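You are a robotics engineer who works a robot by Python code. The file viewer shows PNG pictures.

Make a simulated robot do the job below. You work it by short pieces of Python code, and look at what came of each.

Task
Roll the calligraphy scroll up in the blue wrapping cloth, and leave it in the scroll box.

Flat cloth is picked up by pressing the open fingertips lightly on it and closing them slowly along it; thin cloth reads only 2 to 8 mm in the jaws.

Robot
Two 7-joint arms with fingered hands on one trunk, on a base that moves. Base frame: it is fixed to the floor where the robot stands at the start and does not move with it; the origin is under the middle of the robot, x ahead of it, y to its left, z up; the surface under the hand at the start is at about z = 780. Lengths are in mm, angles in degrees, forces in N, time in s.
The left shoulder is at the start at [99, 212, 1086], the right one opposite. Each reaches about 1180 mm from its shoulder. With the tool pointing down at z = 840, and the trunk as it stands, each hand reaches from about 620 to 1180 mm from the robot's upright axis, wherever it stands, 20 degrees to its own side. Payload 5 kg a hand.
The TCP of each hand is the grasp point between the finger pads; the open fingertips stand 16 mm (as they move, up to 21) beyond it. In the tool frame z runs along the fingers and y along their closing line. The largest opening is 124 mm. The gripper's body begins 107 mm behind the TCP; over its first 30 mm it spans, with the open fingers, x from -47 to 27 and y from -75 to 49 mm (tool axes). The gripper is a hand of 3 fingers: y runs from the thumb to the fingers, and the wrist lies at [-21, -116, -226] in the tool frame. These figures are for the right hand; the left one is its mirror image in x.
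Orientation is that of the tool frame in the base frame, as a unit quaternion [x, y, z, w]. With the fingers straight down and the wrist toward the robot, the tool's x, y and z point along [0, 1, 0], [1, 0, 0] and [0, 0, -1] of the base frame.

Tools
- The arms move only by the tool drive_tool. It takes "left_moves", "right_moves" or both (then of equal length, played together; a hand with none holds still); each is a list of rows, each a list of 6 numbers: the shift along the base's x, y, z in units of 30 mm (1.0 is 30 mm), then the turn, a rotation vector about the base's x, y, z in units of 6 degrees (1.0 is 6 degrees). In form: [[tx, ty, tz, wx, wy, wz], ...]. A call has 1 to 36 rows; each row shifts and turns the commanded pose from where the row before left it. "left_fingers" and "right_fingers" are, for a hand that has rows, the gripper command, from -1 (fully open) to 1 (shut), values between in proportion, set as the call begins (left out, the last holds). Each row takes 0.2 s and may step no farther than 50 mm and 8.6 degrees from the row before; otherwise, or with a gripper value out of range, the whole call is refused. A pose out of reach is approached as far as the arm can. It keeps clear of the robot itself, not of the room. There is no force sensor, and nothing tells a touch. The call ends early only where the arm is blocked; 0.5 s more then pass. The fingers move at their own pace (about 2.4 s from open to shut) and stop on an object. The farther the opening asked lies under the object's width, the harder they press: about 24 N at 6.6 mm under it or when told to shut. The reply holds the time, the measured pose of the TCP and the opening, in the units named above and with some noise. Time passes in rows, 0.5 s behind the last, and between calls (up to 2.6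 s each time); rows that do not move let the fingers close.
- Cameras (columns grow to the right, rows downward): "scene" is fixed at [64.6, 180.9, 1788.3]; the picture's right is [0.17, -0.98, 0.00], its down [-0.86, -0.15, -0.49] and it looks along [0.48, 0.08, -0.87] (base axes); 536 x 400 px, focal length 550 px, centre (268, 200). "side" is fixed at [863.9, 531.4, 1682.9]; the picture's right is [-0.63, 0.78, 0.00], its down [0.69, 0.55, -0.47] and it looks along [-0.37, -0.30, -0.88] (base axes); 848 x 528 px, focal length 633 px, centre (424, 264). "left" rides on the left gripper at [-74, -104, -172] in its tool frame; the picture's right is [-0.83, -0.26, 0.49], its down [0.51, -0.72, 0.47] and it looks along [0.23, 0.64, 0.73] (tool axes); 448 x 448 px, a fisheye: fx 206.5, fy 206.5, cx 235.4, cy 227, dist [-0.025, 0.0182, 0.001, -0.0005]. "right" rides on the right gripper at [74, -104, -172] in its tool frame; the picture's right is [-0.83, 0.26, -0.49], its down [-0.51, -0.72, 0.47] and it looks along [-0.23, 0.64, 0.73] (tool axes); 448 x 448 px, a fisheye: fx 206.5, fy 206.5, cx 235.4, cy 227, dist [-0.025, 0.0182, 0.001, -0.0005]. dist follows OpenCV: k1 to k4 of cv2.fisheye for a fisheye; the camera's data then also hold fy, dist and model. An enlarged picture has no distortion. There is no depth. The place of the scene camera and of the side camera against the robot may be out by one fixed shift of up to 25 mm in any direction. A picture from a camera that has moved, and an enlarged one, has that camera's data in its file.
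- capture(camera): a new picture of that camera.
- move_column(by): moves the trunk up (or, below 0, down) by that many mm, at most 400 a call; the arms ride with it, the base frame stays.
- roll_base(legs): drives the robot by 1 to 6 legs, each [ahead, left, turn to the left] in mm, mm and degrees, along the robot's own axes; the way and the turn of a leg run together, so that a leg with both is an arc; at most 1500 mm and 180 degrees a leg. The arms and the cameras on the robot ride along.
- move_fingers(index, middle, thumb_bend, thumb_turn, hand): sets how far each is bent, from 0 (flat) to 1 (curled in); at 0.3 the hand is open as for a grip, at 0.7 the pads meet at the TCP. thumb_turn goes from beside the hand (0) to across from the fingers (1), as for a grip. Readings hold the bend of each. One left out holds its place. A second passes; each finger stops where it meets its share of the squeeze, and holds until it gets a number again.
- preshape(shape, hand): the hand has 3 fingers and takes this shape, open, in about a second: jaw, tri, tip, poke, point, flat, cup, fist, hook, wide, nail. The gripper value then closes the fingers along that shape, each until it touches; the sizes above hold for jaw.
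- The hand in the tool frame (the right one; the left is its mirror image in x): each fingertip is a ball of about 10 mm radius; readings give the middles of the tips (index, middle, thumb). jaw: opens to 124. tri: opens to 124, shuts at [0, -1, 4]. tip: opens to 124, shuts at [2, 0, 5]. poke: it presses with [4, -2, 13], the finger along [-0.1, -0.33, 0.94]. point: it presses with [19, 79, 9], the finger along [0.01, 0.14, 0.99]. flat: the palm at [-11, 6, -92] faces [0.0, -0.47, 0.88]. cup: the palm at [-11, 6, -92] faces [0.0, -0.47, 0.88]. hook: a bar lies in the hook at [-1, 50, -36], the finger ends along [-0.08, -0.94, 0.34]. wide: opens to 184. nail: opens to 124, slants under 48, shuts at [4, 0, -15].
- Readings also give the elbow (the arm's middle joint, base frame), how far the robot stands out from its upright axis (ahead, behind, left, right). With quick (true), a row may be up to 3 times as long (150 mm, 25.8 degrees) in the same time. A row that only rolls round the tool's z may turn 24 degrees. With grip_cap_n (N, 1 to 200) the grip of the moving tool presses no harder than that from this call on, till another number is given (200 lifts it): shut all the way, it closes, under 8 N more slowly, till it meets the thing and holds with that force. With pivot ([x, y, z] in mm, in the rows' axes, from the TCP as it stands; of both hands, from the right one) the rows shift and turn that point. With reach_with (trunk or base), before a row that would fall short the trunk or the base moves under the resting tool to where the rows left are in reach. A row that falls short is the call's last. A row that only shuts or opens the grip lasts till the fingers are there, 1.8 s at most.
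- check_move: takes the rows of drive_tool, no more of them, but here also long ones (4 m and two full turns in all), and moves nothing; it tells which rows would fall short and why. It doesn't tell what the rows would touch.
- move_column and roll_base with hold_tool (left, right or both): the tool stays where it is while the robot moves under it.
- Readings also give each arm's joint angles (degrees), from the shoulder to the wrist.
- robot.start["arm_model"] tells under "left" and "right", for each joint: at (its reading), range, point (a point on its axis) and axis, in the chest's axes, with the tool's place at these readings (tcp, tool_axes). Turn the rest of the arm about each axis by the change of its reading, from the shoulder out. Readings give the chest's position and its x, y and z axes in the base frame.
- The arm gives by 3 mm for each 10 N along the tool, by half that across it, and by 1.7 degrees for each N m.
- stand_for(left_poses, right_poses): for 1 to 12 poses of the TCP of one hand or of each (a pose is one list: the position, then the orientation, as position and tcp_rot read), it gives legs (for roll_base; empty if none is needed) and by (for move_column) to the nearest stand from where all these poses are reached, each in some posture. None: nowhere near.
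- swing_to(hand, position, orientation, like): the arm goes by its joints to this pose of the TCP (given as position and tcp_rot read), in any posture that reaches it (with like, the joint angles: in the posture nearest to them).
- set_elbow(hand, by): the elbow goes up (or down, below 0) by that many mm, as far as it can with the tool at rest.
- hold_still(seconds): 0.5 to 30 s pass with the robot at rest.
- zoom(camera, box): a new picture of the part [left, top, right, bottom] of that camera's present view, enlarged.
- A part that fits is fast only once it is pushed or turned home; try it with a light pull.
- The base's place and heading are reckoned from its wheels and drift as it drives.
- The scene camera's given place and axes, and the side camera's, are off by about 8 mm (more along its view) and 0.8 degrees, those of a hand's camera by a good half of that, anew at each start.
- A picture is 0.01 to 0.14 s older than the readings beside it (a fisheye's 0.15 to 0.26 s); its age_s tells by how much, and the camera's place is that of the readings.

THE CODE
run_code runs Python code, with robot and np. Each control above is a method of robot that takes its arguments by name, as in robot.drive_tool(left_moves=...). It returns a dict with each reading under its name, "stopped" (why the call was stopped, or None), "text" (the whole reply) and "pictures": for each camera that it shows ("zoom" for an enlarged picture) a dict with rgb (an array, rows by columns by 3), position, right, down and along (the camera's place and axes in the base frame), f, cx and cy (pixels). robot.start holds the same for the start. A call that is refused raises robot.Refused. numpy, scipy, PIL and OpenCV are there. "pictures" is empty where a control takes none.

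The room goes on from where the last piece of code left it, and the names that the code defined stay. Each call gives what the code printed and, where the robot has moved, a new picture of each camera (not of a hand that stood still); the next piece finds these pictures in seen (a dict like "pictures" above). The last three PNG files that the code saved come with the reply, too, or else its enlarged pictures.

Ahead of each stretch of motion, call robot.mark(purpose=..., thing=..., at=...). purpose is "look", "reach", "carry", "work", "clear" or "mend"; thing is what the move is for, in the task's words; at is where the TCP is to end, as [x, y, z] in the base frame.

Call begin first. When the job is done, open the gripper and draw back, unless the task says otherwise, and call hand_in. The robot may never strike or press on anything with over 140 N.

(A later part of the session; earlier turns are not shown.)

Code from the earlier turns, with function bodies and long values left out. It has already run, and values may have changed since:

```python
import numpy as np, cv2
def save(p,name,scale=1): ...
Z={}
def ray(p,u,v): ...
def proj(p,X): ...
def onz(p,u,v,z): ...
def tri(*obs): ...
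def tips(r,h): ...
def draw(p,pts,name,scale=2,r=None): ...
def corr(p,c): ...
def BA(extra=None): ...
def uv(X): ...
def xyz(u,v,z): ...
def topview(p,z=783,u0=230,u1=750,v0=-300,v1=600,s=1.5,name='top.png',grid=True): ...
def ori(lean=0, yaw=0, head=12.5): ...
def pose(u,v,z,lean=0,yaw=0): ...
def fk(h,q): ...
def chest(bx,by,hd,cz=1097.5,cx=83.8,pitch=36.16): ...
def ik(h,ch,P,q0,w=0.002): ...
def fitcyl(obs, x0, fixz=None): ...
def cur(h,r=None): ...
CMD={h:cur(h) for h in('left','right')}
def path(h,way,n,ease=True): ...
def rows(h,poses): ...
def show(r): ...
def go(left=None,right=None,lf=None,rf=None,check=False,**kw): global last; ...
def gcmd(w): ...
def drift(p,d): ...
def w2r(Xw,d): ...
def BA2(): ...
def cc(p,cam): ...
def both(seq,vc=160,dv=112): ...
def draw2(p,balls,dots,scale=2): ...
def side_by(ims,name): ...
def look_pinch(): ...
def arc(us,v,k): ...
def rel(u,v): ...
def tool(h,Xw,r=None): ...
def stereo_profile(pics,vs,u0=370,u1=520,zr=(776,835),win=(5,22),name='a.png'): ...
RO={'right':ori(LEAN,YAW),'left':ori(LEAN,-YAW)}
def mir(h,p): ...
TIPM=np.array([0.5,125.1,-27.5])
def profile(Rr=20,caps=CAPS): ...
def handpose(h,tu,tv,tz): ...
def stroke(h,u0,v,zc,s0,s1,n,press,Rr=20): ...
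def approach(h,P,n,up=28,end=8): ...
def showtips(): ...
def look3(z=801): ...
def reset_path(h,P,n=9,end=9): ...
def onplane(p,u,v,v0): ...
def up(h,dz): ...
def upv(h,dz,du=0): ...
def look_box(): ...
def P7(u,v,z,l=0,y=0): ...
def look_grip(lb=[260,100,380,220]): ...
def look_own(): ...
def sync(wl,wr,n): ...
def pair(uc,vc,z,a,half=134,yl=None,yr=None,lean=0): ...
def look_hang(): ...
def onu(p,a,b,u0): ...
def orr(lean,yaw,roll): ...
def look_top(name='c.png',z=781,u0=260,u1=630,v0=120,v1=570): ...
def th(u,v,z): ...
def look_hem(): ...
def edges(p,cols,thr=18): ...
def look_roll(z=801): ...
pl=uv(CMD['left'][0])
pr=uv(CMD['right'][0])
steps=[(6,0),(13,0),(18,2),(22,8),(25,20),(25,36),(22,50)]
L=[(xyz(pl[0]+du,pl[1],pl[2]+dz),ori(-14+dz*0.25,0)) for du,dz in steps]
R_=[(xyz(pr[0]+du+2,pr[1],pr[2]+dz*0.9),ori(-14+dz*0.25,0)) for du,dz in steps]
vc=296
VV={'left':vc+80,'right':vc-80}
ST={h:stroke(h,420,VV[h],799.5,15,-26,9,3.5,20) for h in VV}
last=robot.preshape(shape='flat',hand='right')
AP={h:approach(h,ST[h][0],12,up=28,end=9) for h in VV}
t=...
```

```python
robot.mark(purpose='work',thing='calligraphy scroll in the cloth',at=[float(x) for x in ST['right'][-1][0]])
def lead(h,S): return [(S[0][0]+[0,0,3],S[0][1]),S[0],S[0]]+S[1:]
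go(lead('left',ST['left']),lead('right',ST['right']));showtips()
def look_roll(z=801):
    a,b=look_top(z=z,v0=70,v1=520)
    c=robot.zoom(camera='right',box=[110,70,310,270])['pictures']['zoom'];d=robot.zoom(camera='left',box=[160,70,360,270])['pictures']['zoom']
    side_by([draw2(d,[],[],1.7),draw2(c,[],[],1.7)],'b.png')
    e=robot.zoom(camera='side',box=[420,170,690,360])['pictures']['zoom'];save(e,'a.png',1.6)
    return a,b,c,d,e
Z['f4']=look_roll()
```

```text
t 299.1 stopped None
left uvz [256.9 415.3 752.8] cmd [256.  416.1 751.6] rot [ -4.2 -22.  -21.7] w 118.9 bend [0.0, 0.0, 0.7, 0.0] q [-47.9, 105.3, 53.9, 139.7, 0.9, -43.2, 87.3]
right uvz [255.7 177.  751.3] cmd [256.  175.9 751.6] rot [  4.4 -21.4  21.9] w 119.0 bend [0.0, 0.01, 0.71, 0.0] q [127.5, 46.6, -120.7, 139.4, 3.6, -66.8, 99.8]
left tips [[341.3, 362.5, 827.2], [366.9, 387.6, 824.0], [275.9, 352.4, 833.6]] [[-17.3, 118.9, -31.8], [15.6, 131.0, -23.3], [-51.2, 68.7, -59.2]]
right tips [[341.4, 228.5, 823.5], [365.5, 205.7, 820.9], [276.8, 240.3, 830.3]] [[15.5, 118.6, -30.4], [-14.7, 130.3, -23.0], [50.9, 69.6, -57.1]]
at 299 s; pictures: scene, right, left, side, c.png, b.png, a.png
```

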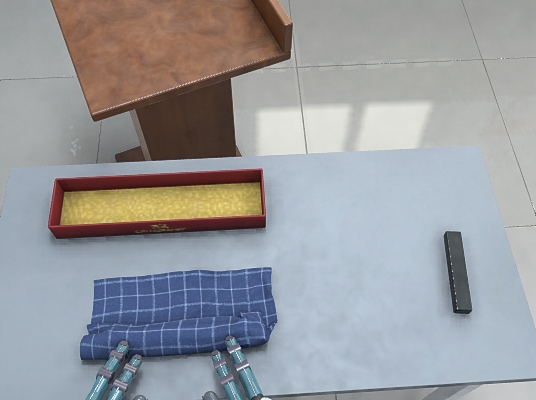

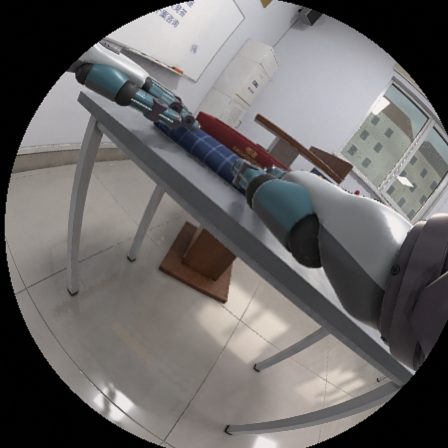

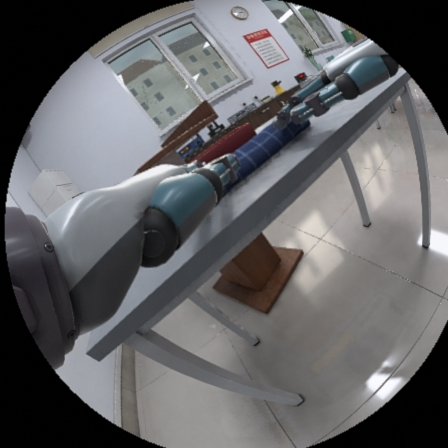

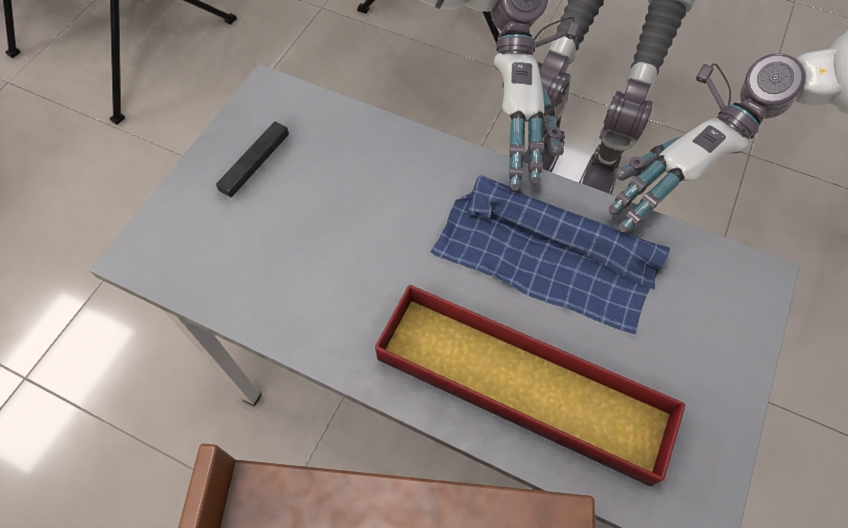

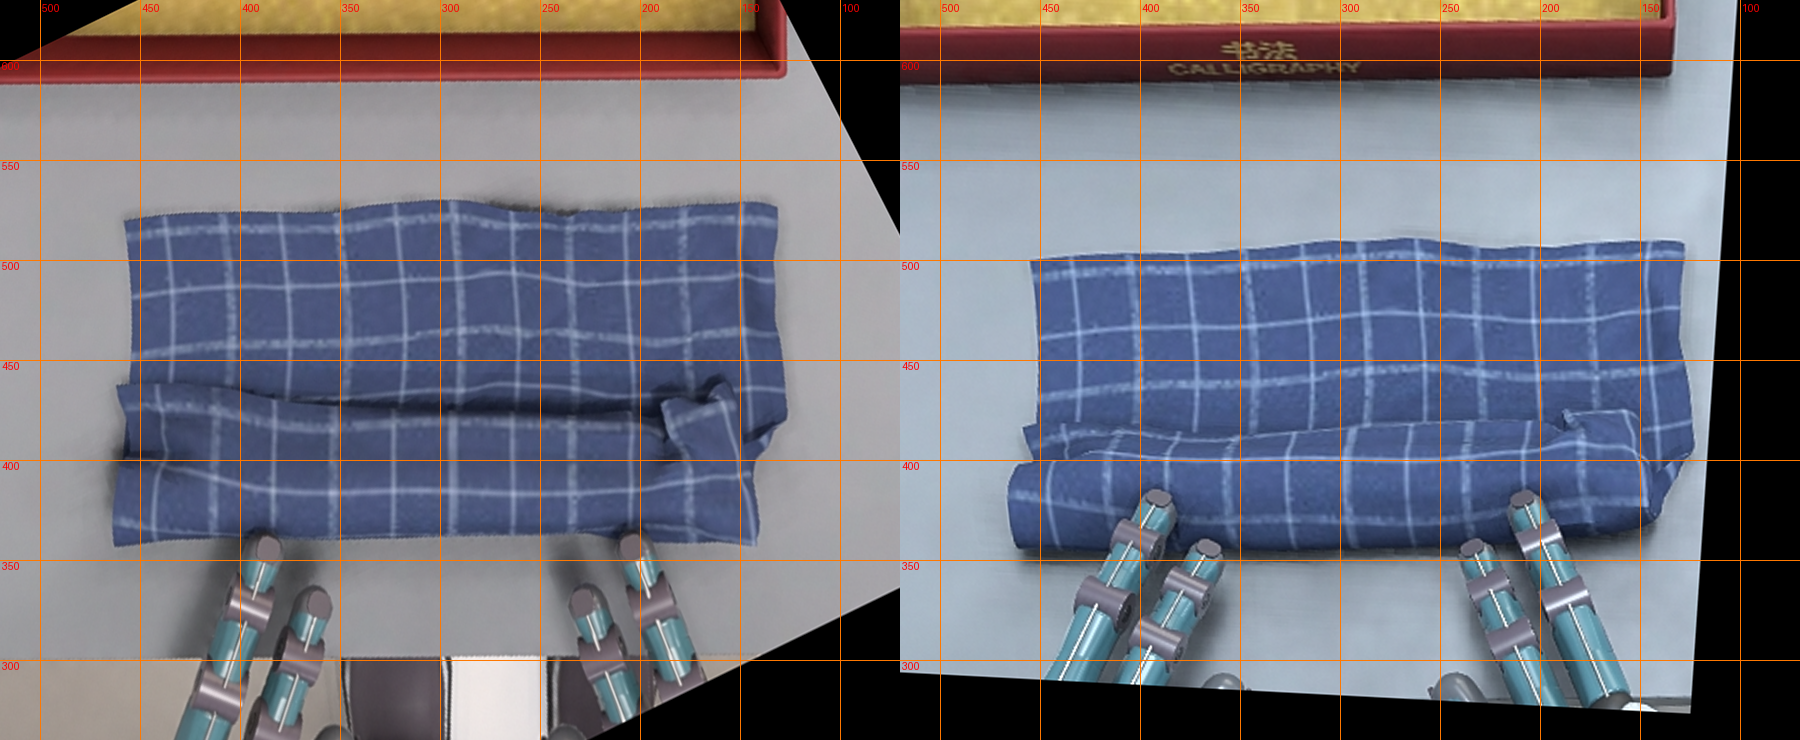

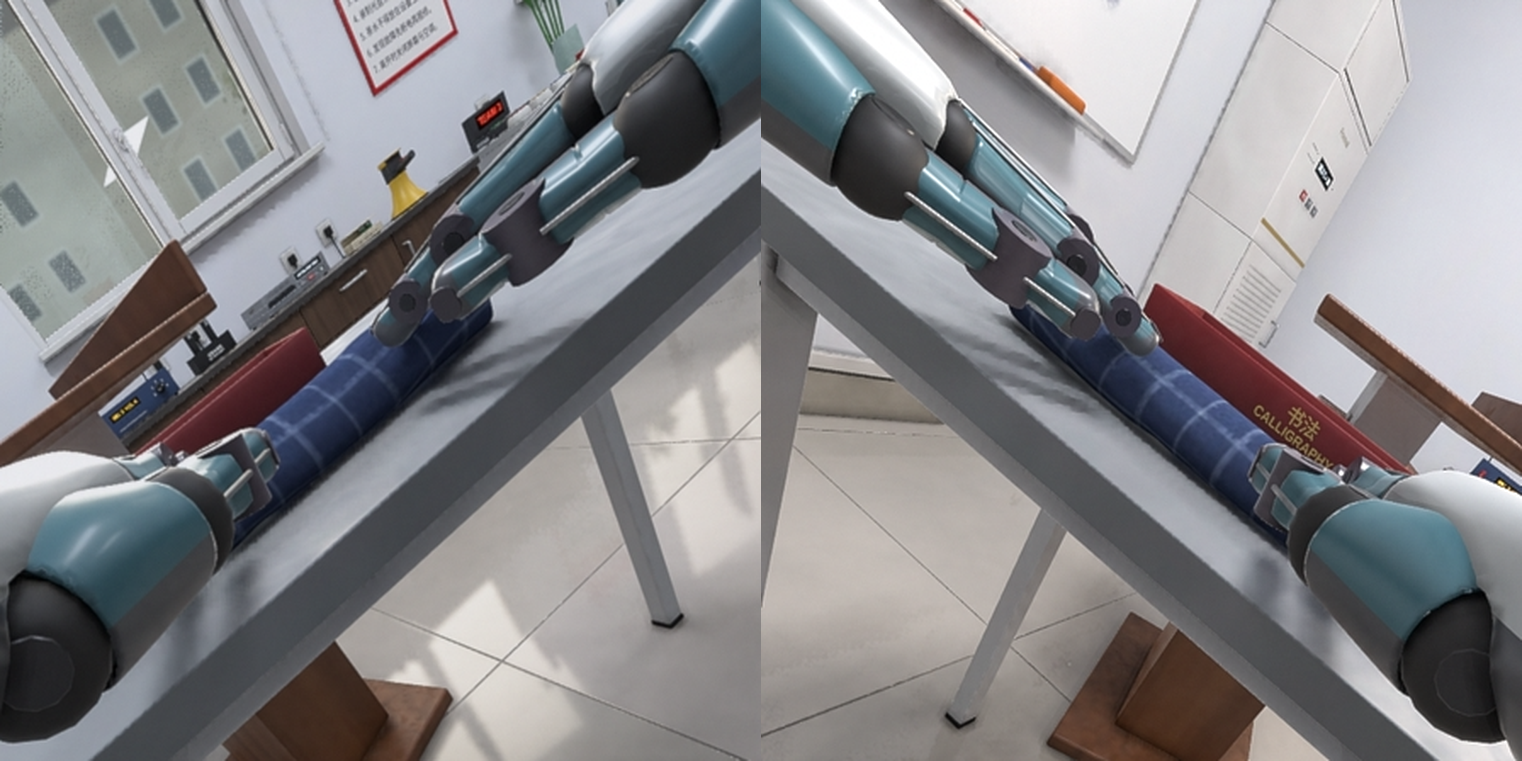

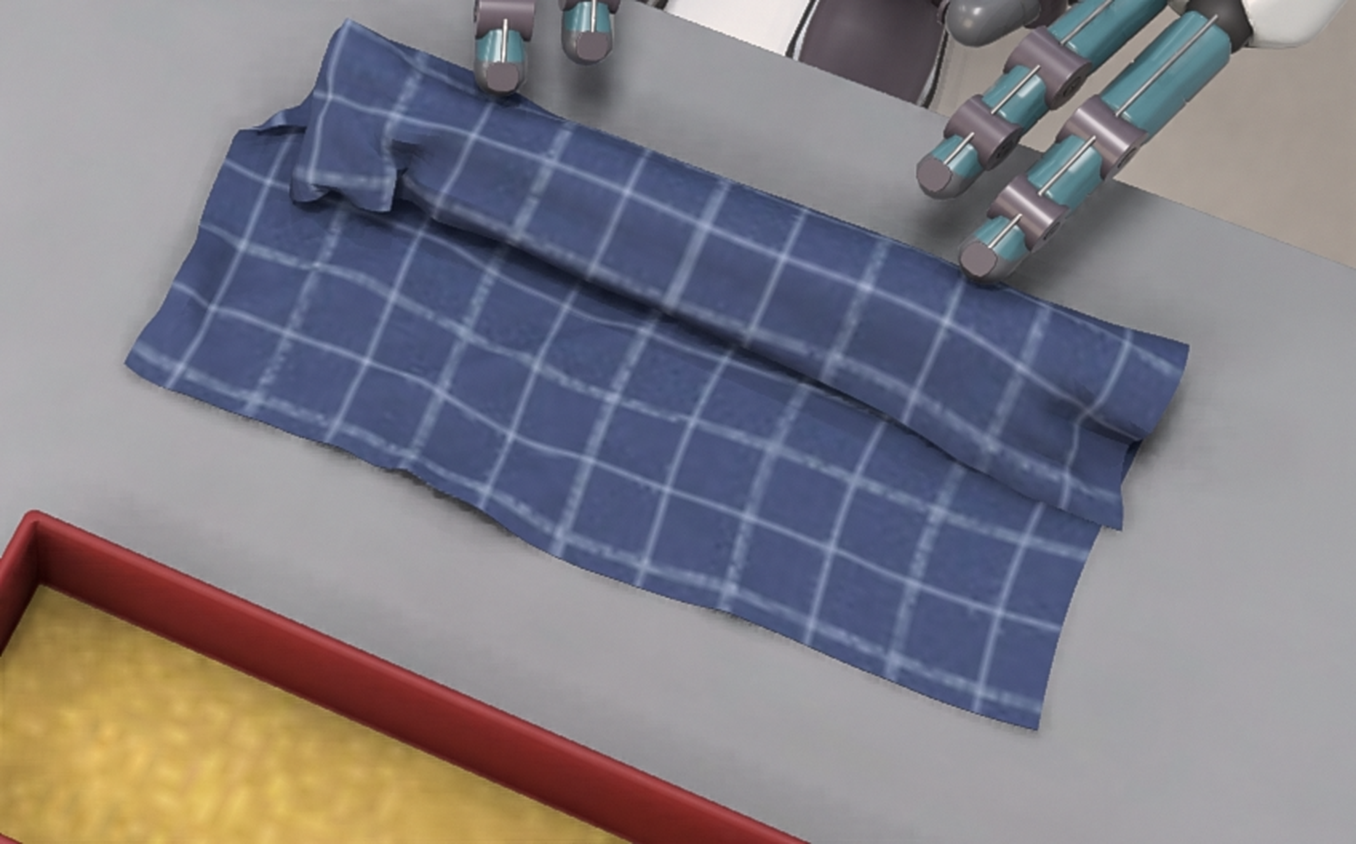

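```python
ST={h:stroke(h,379,VV[h],799.5,-26,48,18,3.5,20) for h in VV}
t=robot.check_move(left_moves=rows('left',ST['left'][1:]),right_moves=rows('right',ST['right'][1:]))['text'];print(t)
if t.startswith('every row'):
    robot.mark(purpose='work',thing='calligraphy scroll in the cloth',at=[float(x) for x in ST['right'][-1][0]])
    go(ST['left'][1:10],ST['right'][1:10]);showtips()
    Z['f5']=look_roll()
```

```text
every row is in reach
left fingertips at the last pose, as now bent (base frame): [[393.0, 458.0, 811.0], [412.0, 487.0, 809.0], [332.0, 434.0, 817.0]]
right fingertips at the last pose, as now bent (base frame): [[424.0, 328.0, 810.0], [452.0, 310.0, 808.0], [357.0, 325.0, 818.0]]
t 301.4 stopped None
left uvz [328.6 415.2 755.2] cmd [328.9 416.1 754.6] rot [ -4.1 -22.  -21.7] w 0.2 bend [0.0, 0.01, 0.7, 0.0] q [-45.6, 111.2, 55.0, 130.8, 5.6, -38.6, 87.8]
right uvz [330.1 176.7 754.6] cmd [328.9 175.9 754.6] rot [  4.3 -21.7  21.9] w 119.0 bend [0.0, 0.01, 0.71, 0.0] q [129.5, 45.5, -119.0, 130.5, 7.8, -58.3, 97.8]
left tips [[414.0, 362.0, 829.5], [437.5, 387.4, 823.3], [347.5, 352.1, 835.8]] [[-17.1, 119.9, -31.3], [15.2, 128.9, -20.8], [-51.2, 68.7, -59.2]]
right tips [[415.6, 229.0, 828.0], [439.0, 205.3, 824.7], [350.9, 240.1, 833.7]] [[16.3, 119.2, -31.0], [-14.5, 129.8, -23.2], [50.9, 69.6, -57.1]]
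at 302 s; pictures: scene, right, left, side, c.png, b.png, a.png
```

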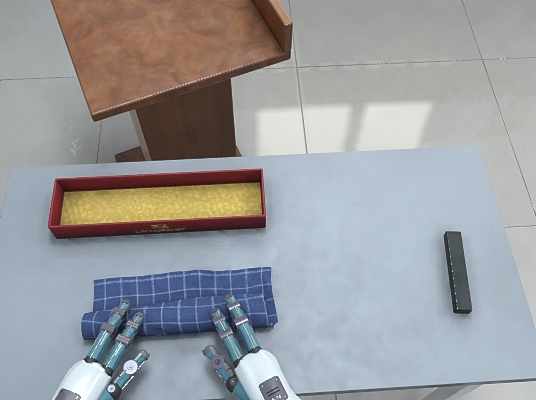

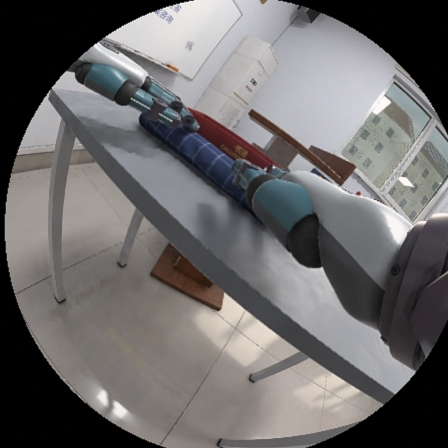

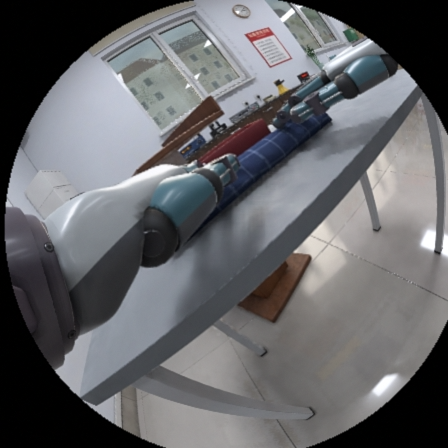

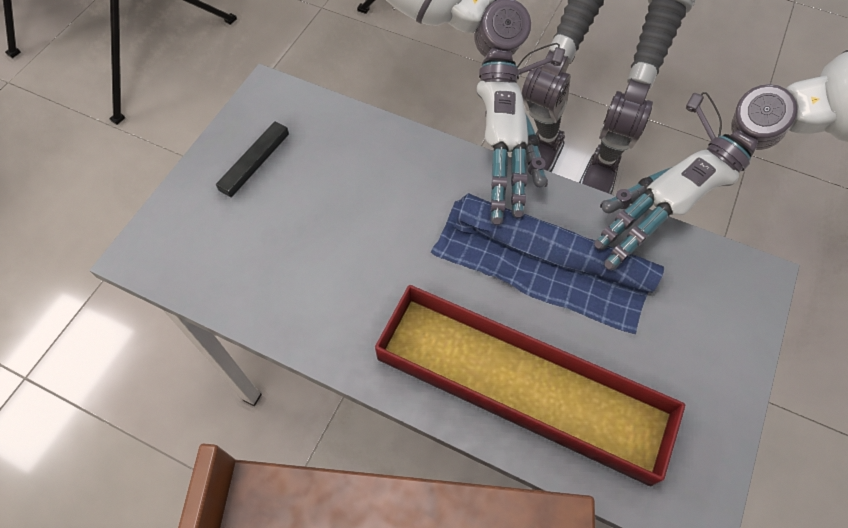

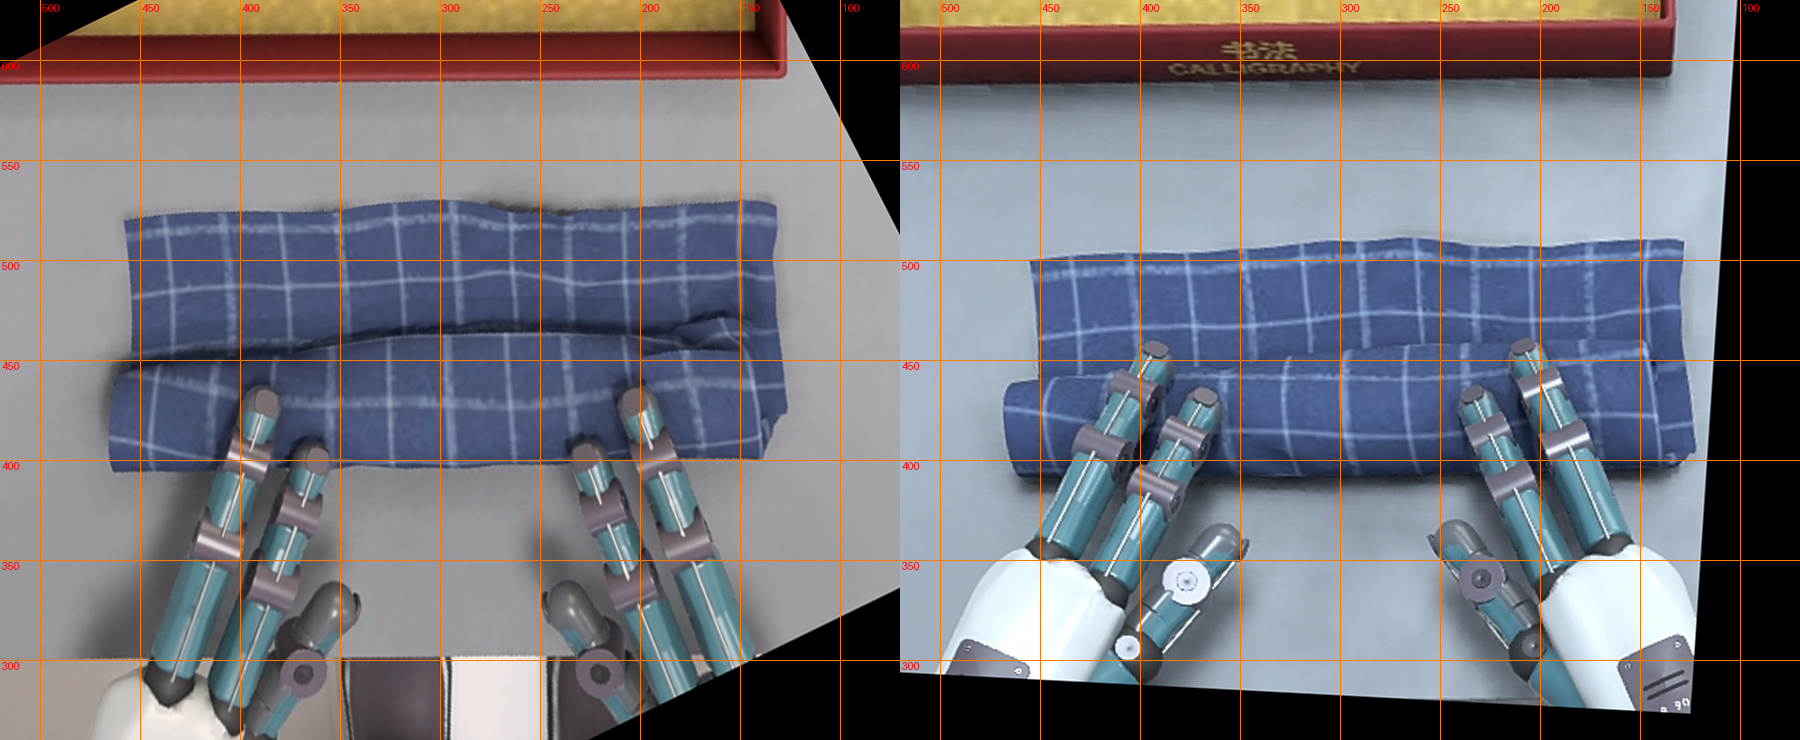

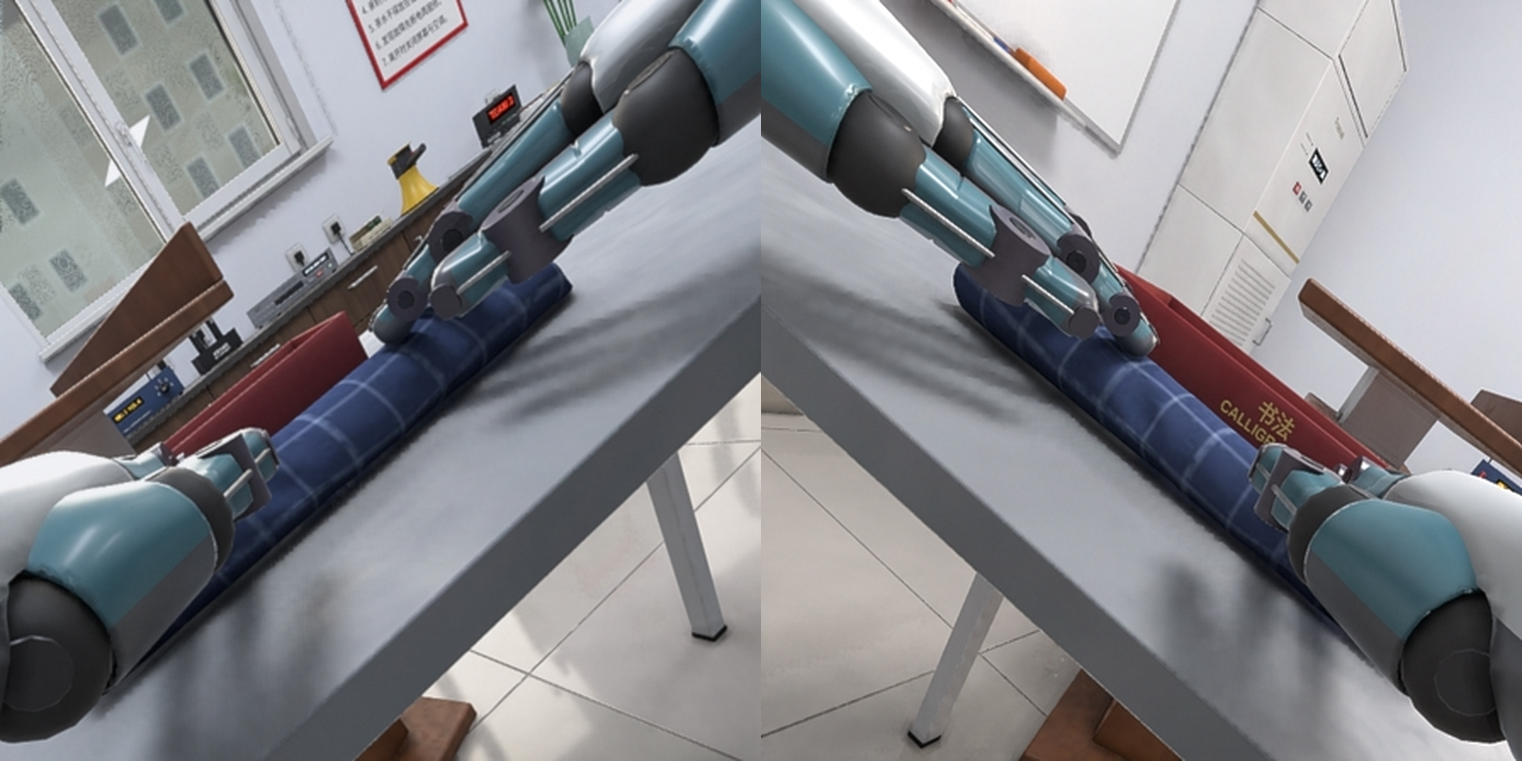

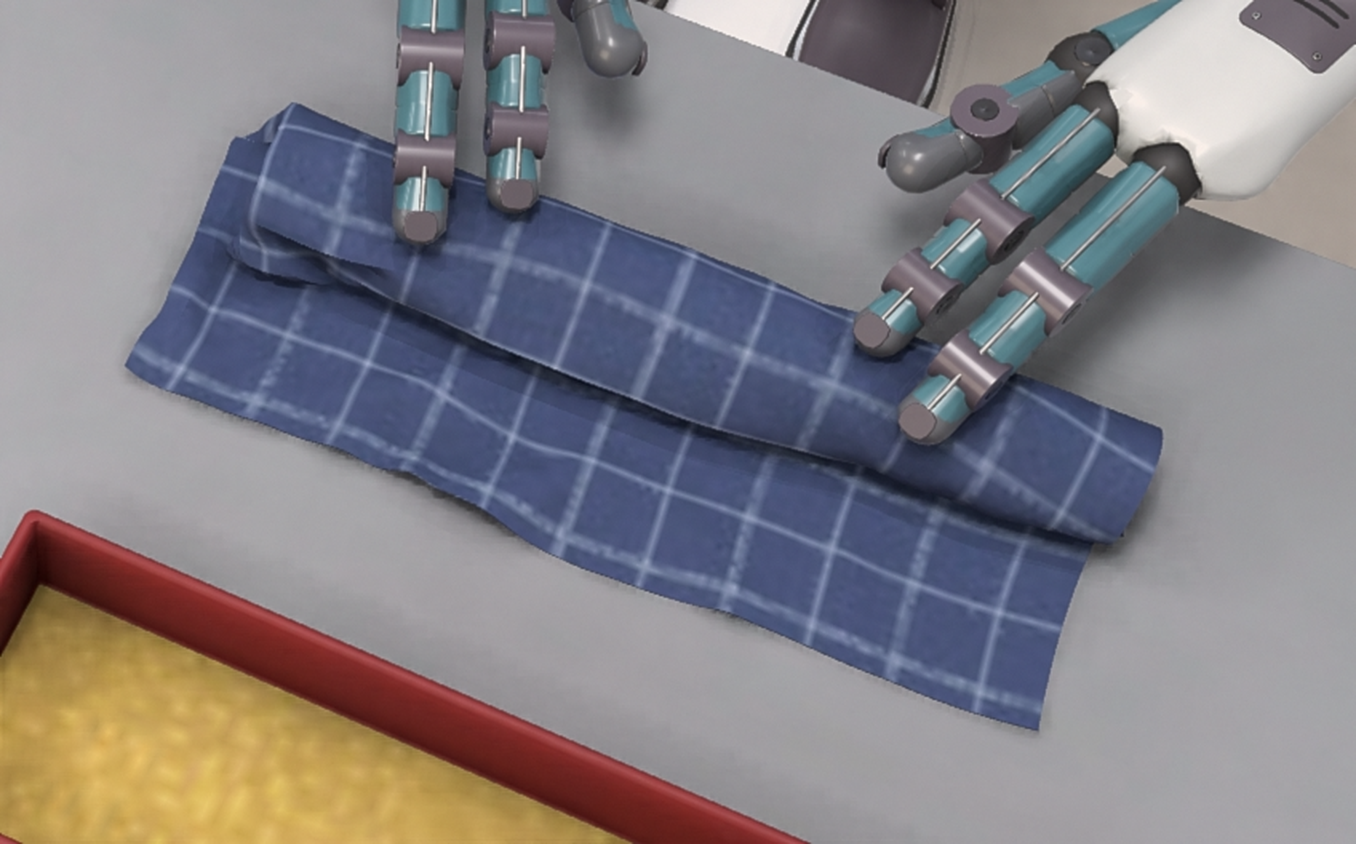

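```python
go(ST['left'][10:],ST['right'][10:]);showtips()
Z['f6']=look_roll()
```

```text
t 304.5 stopped None
left uvz [398.9 413.9 741.7] cmd [398.  416.1 738.5] rot [ -4.7 -22.8 -21.6] w 0.2 bend [0.0, 0.0, 0.7, 0.0] q [-47.4, 117.0, 57.0, 120.8, 5.4, -33.7, 90.6]
right uvz [399.5 177.1 742.7] cmd [398.  175.9 738.5] rot [  4.6 -22.5  21.8] w 0.0 bend [0.0, 0.0, 0.71, 0.0] q [128.8, 43.1, -118.2, 120.6, 8.3, -50.9, 97.4]
left tips [[483.8, 363.7, 817.0], [506.7, 387.9, 814.9], [416.9, 351.9, 823.4]] [[-15.3, 119.2, -30.8], [15.8, 129.7, -24.2], [-51.2, 68.7, -59.2]]
right tips [[484.5, 229.7, 818.4], [509.2, 205.2, 818.1], [419.4, 239.8, 822.5]] [[17.0, 120.1, -31.6], [-15.0, 132.7, -26.1], [50.9, 69.6, -57.1]]
at 306 s; pictures: scene, right, left, side, c.png, b.png, a.png
```

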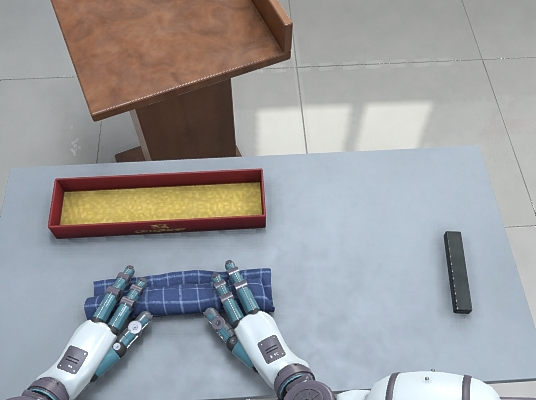

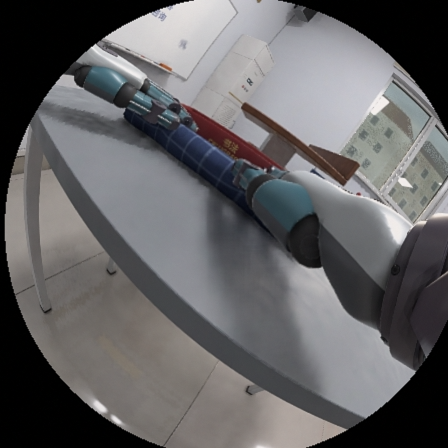

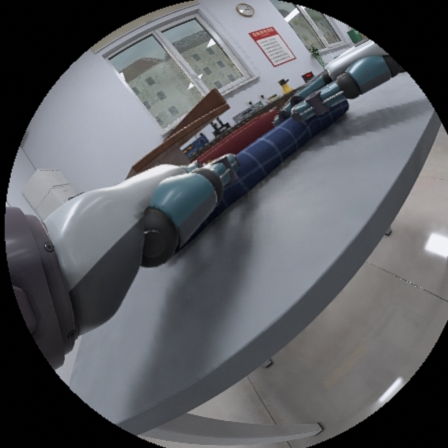

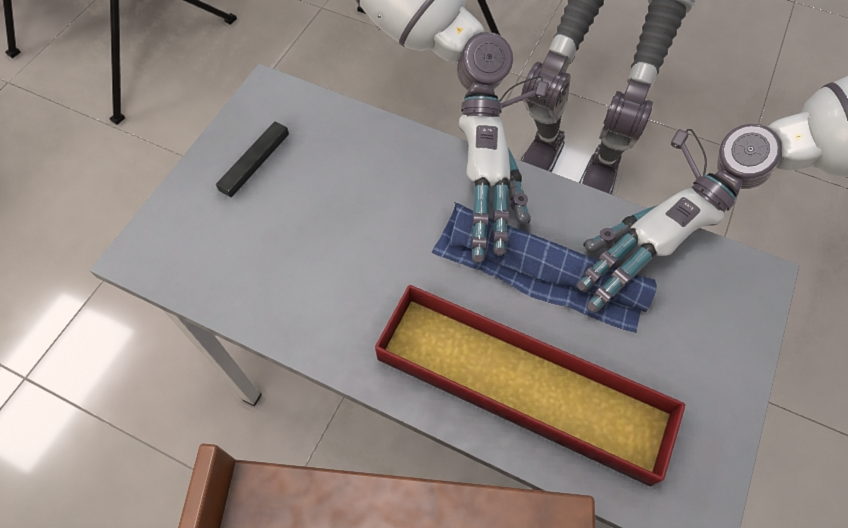

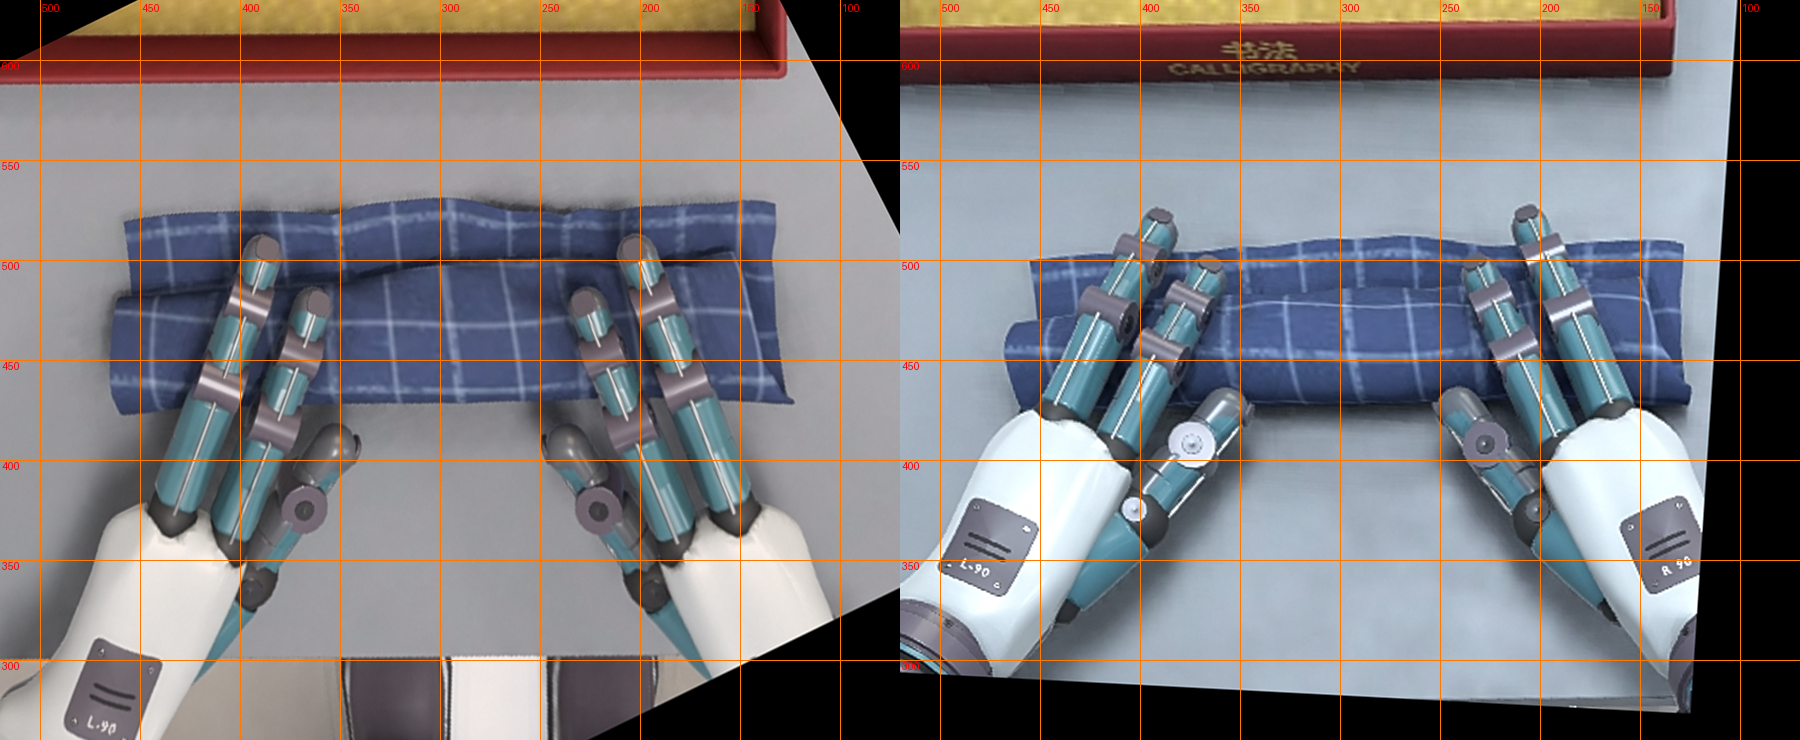

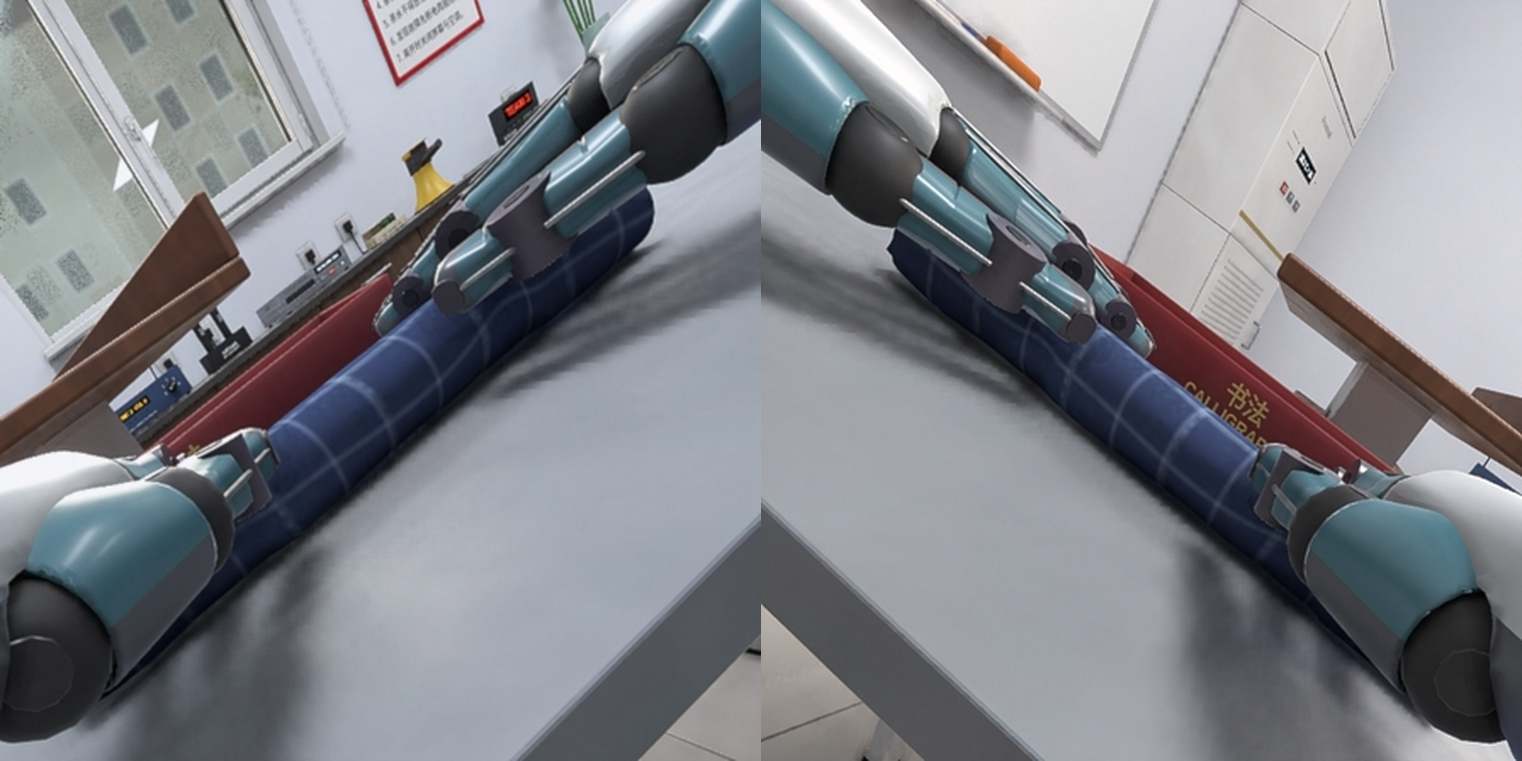

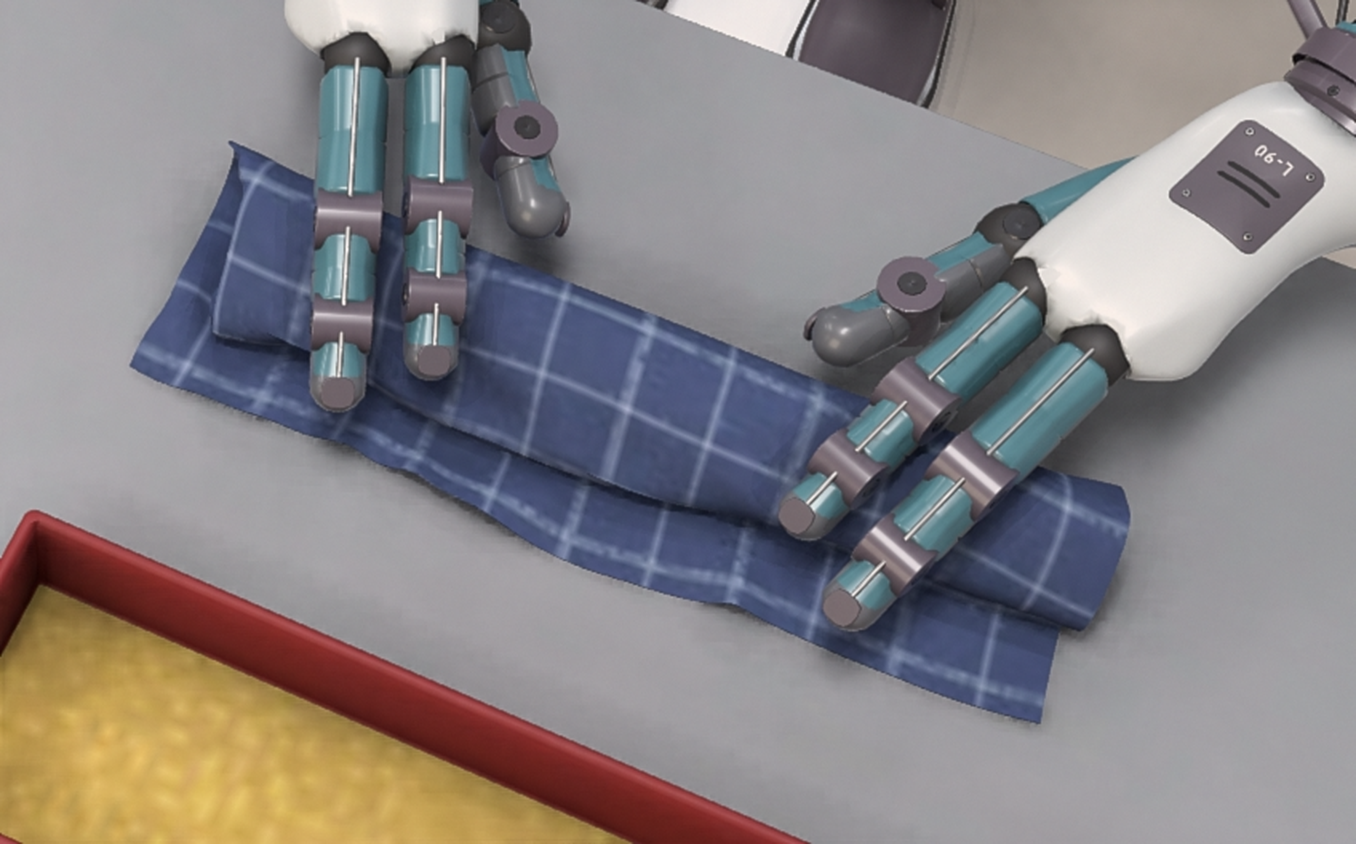

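```python
BK={h:ST[h][::-1][1:] for h in VV}
BK={h:[BK[h][i] for i in (0,1,3,4,6,7,9,10,12,13,15,16,17)] for h in VV}
S2={h:stroke(h,381,VV[h],799.5,-7,-26,4,3.5,20) for h in VV}
t=robot.check_move(left_moves=rows('left',BK['left']+S2['left']),right_moves=rows('right',BK['right']+S2['right']))['text'];print(t)
if t.startswith('every row'):
    robot.mark(purpose='mend',thing='calligraphy scroll in the cloth',at=[float(x) for x in BK['right'][-1][0]])
    go(BK['left'],BK['right']);showtips()
    Z['f7']=look_roll()
```

```text
every row is in reach
left fingertips at the last pose, as now bent (base frame): [[238.0, 424.0, 822.0], [256.0, 453.0, 822.0], [177.0, 399.0, 830.0]]
right fingertips at the last pose, as now bent (base frame): [[268.0, 293.0, 824.0], [297.0, 275.0, 822.0], [202.0, 290.0, 831.0]]
t 309.2 stopped None
left uvz [256.1 414.9 752.3] cmd [256.  416.1 751.6] rot [ -4.3 -22.7 -21.7] w 0.2 bend [0.02, 0.0, 0.7, 0.0] q [-46.6, 105.4, 52.6, 140.0, -0.2, -43.5, 88.3]
right uvz [256.1 177.5 752.1] cmd [256.  175.9 751.6] rot [  4.4 -22.4  21.8] w 0.0 bend [0.0, 0.0, 0.71, 0.0] q [127.4, 46.7, -120.5, 139.8, 3.0, -67.5, 99.8]
left tips [[339.5, 364.2, 819.5], [365.5, 386.9, 828.6], [274.1, 352.2, 833.5]] [[-15.6, 114.9, -24.4], [15.2, 132.8, -26.7], [-51.2, 68.7, -59.2]]
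right tips [[340.8, 229.9, 825.8], [366.2, 206.3, 827.2], [276.1, 240.5, 831.6]] [[16.8, 119.0, -30.2], [-14.6, 133.1, -25.8], [50.9, 69.6, -57.1]]
at 312 s; pictures: scene, right, left, side, c.png, b.png, a.png
```

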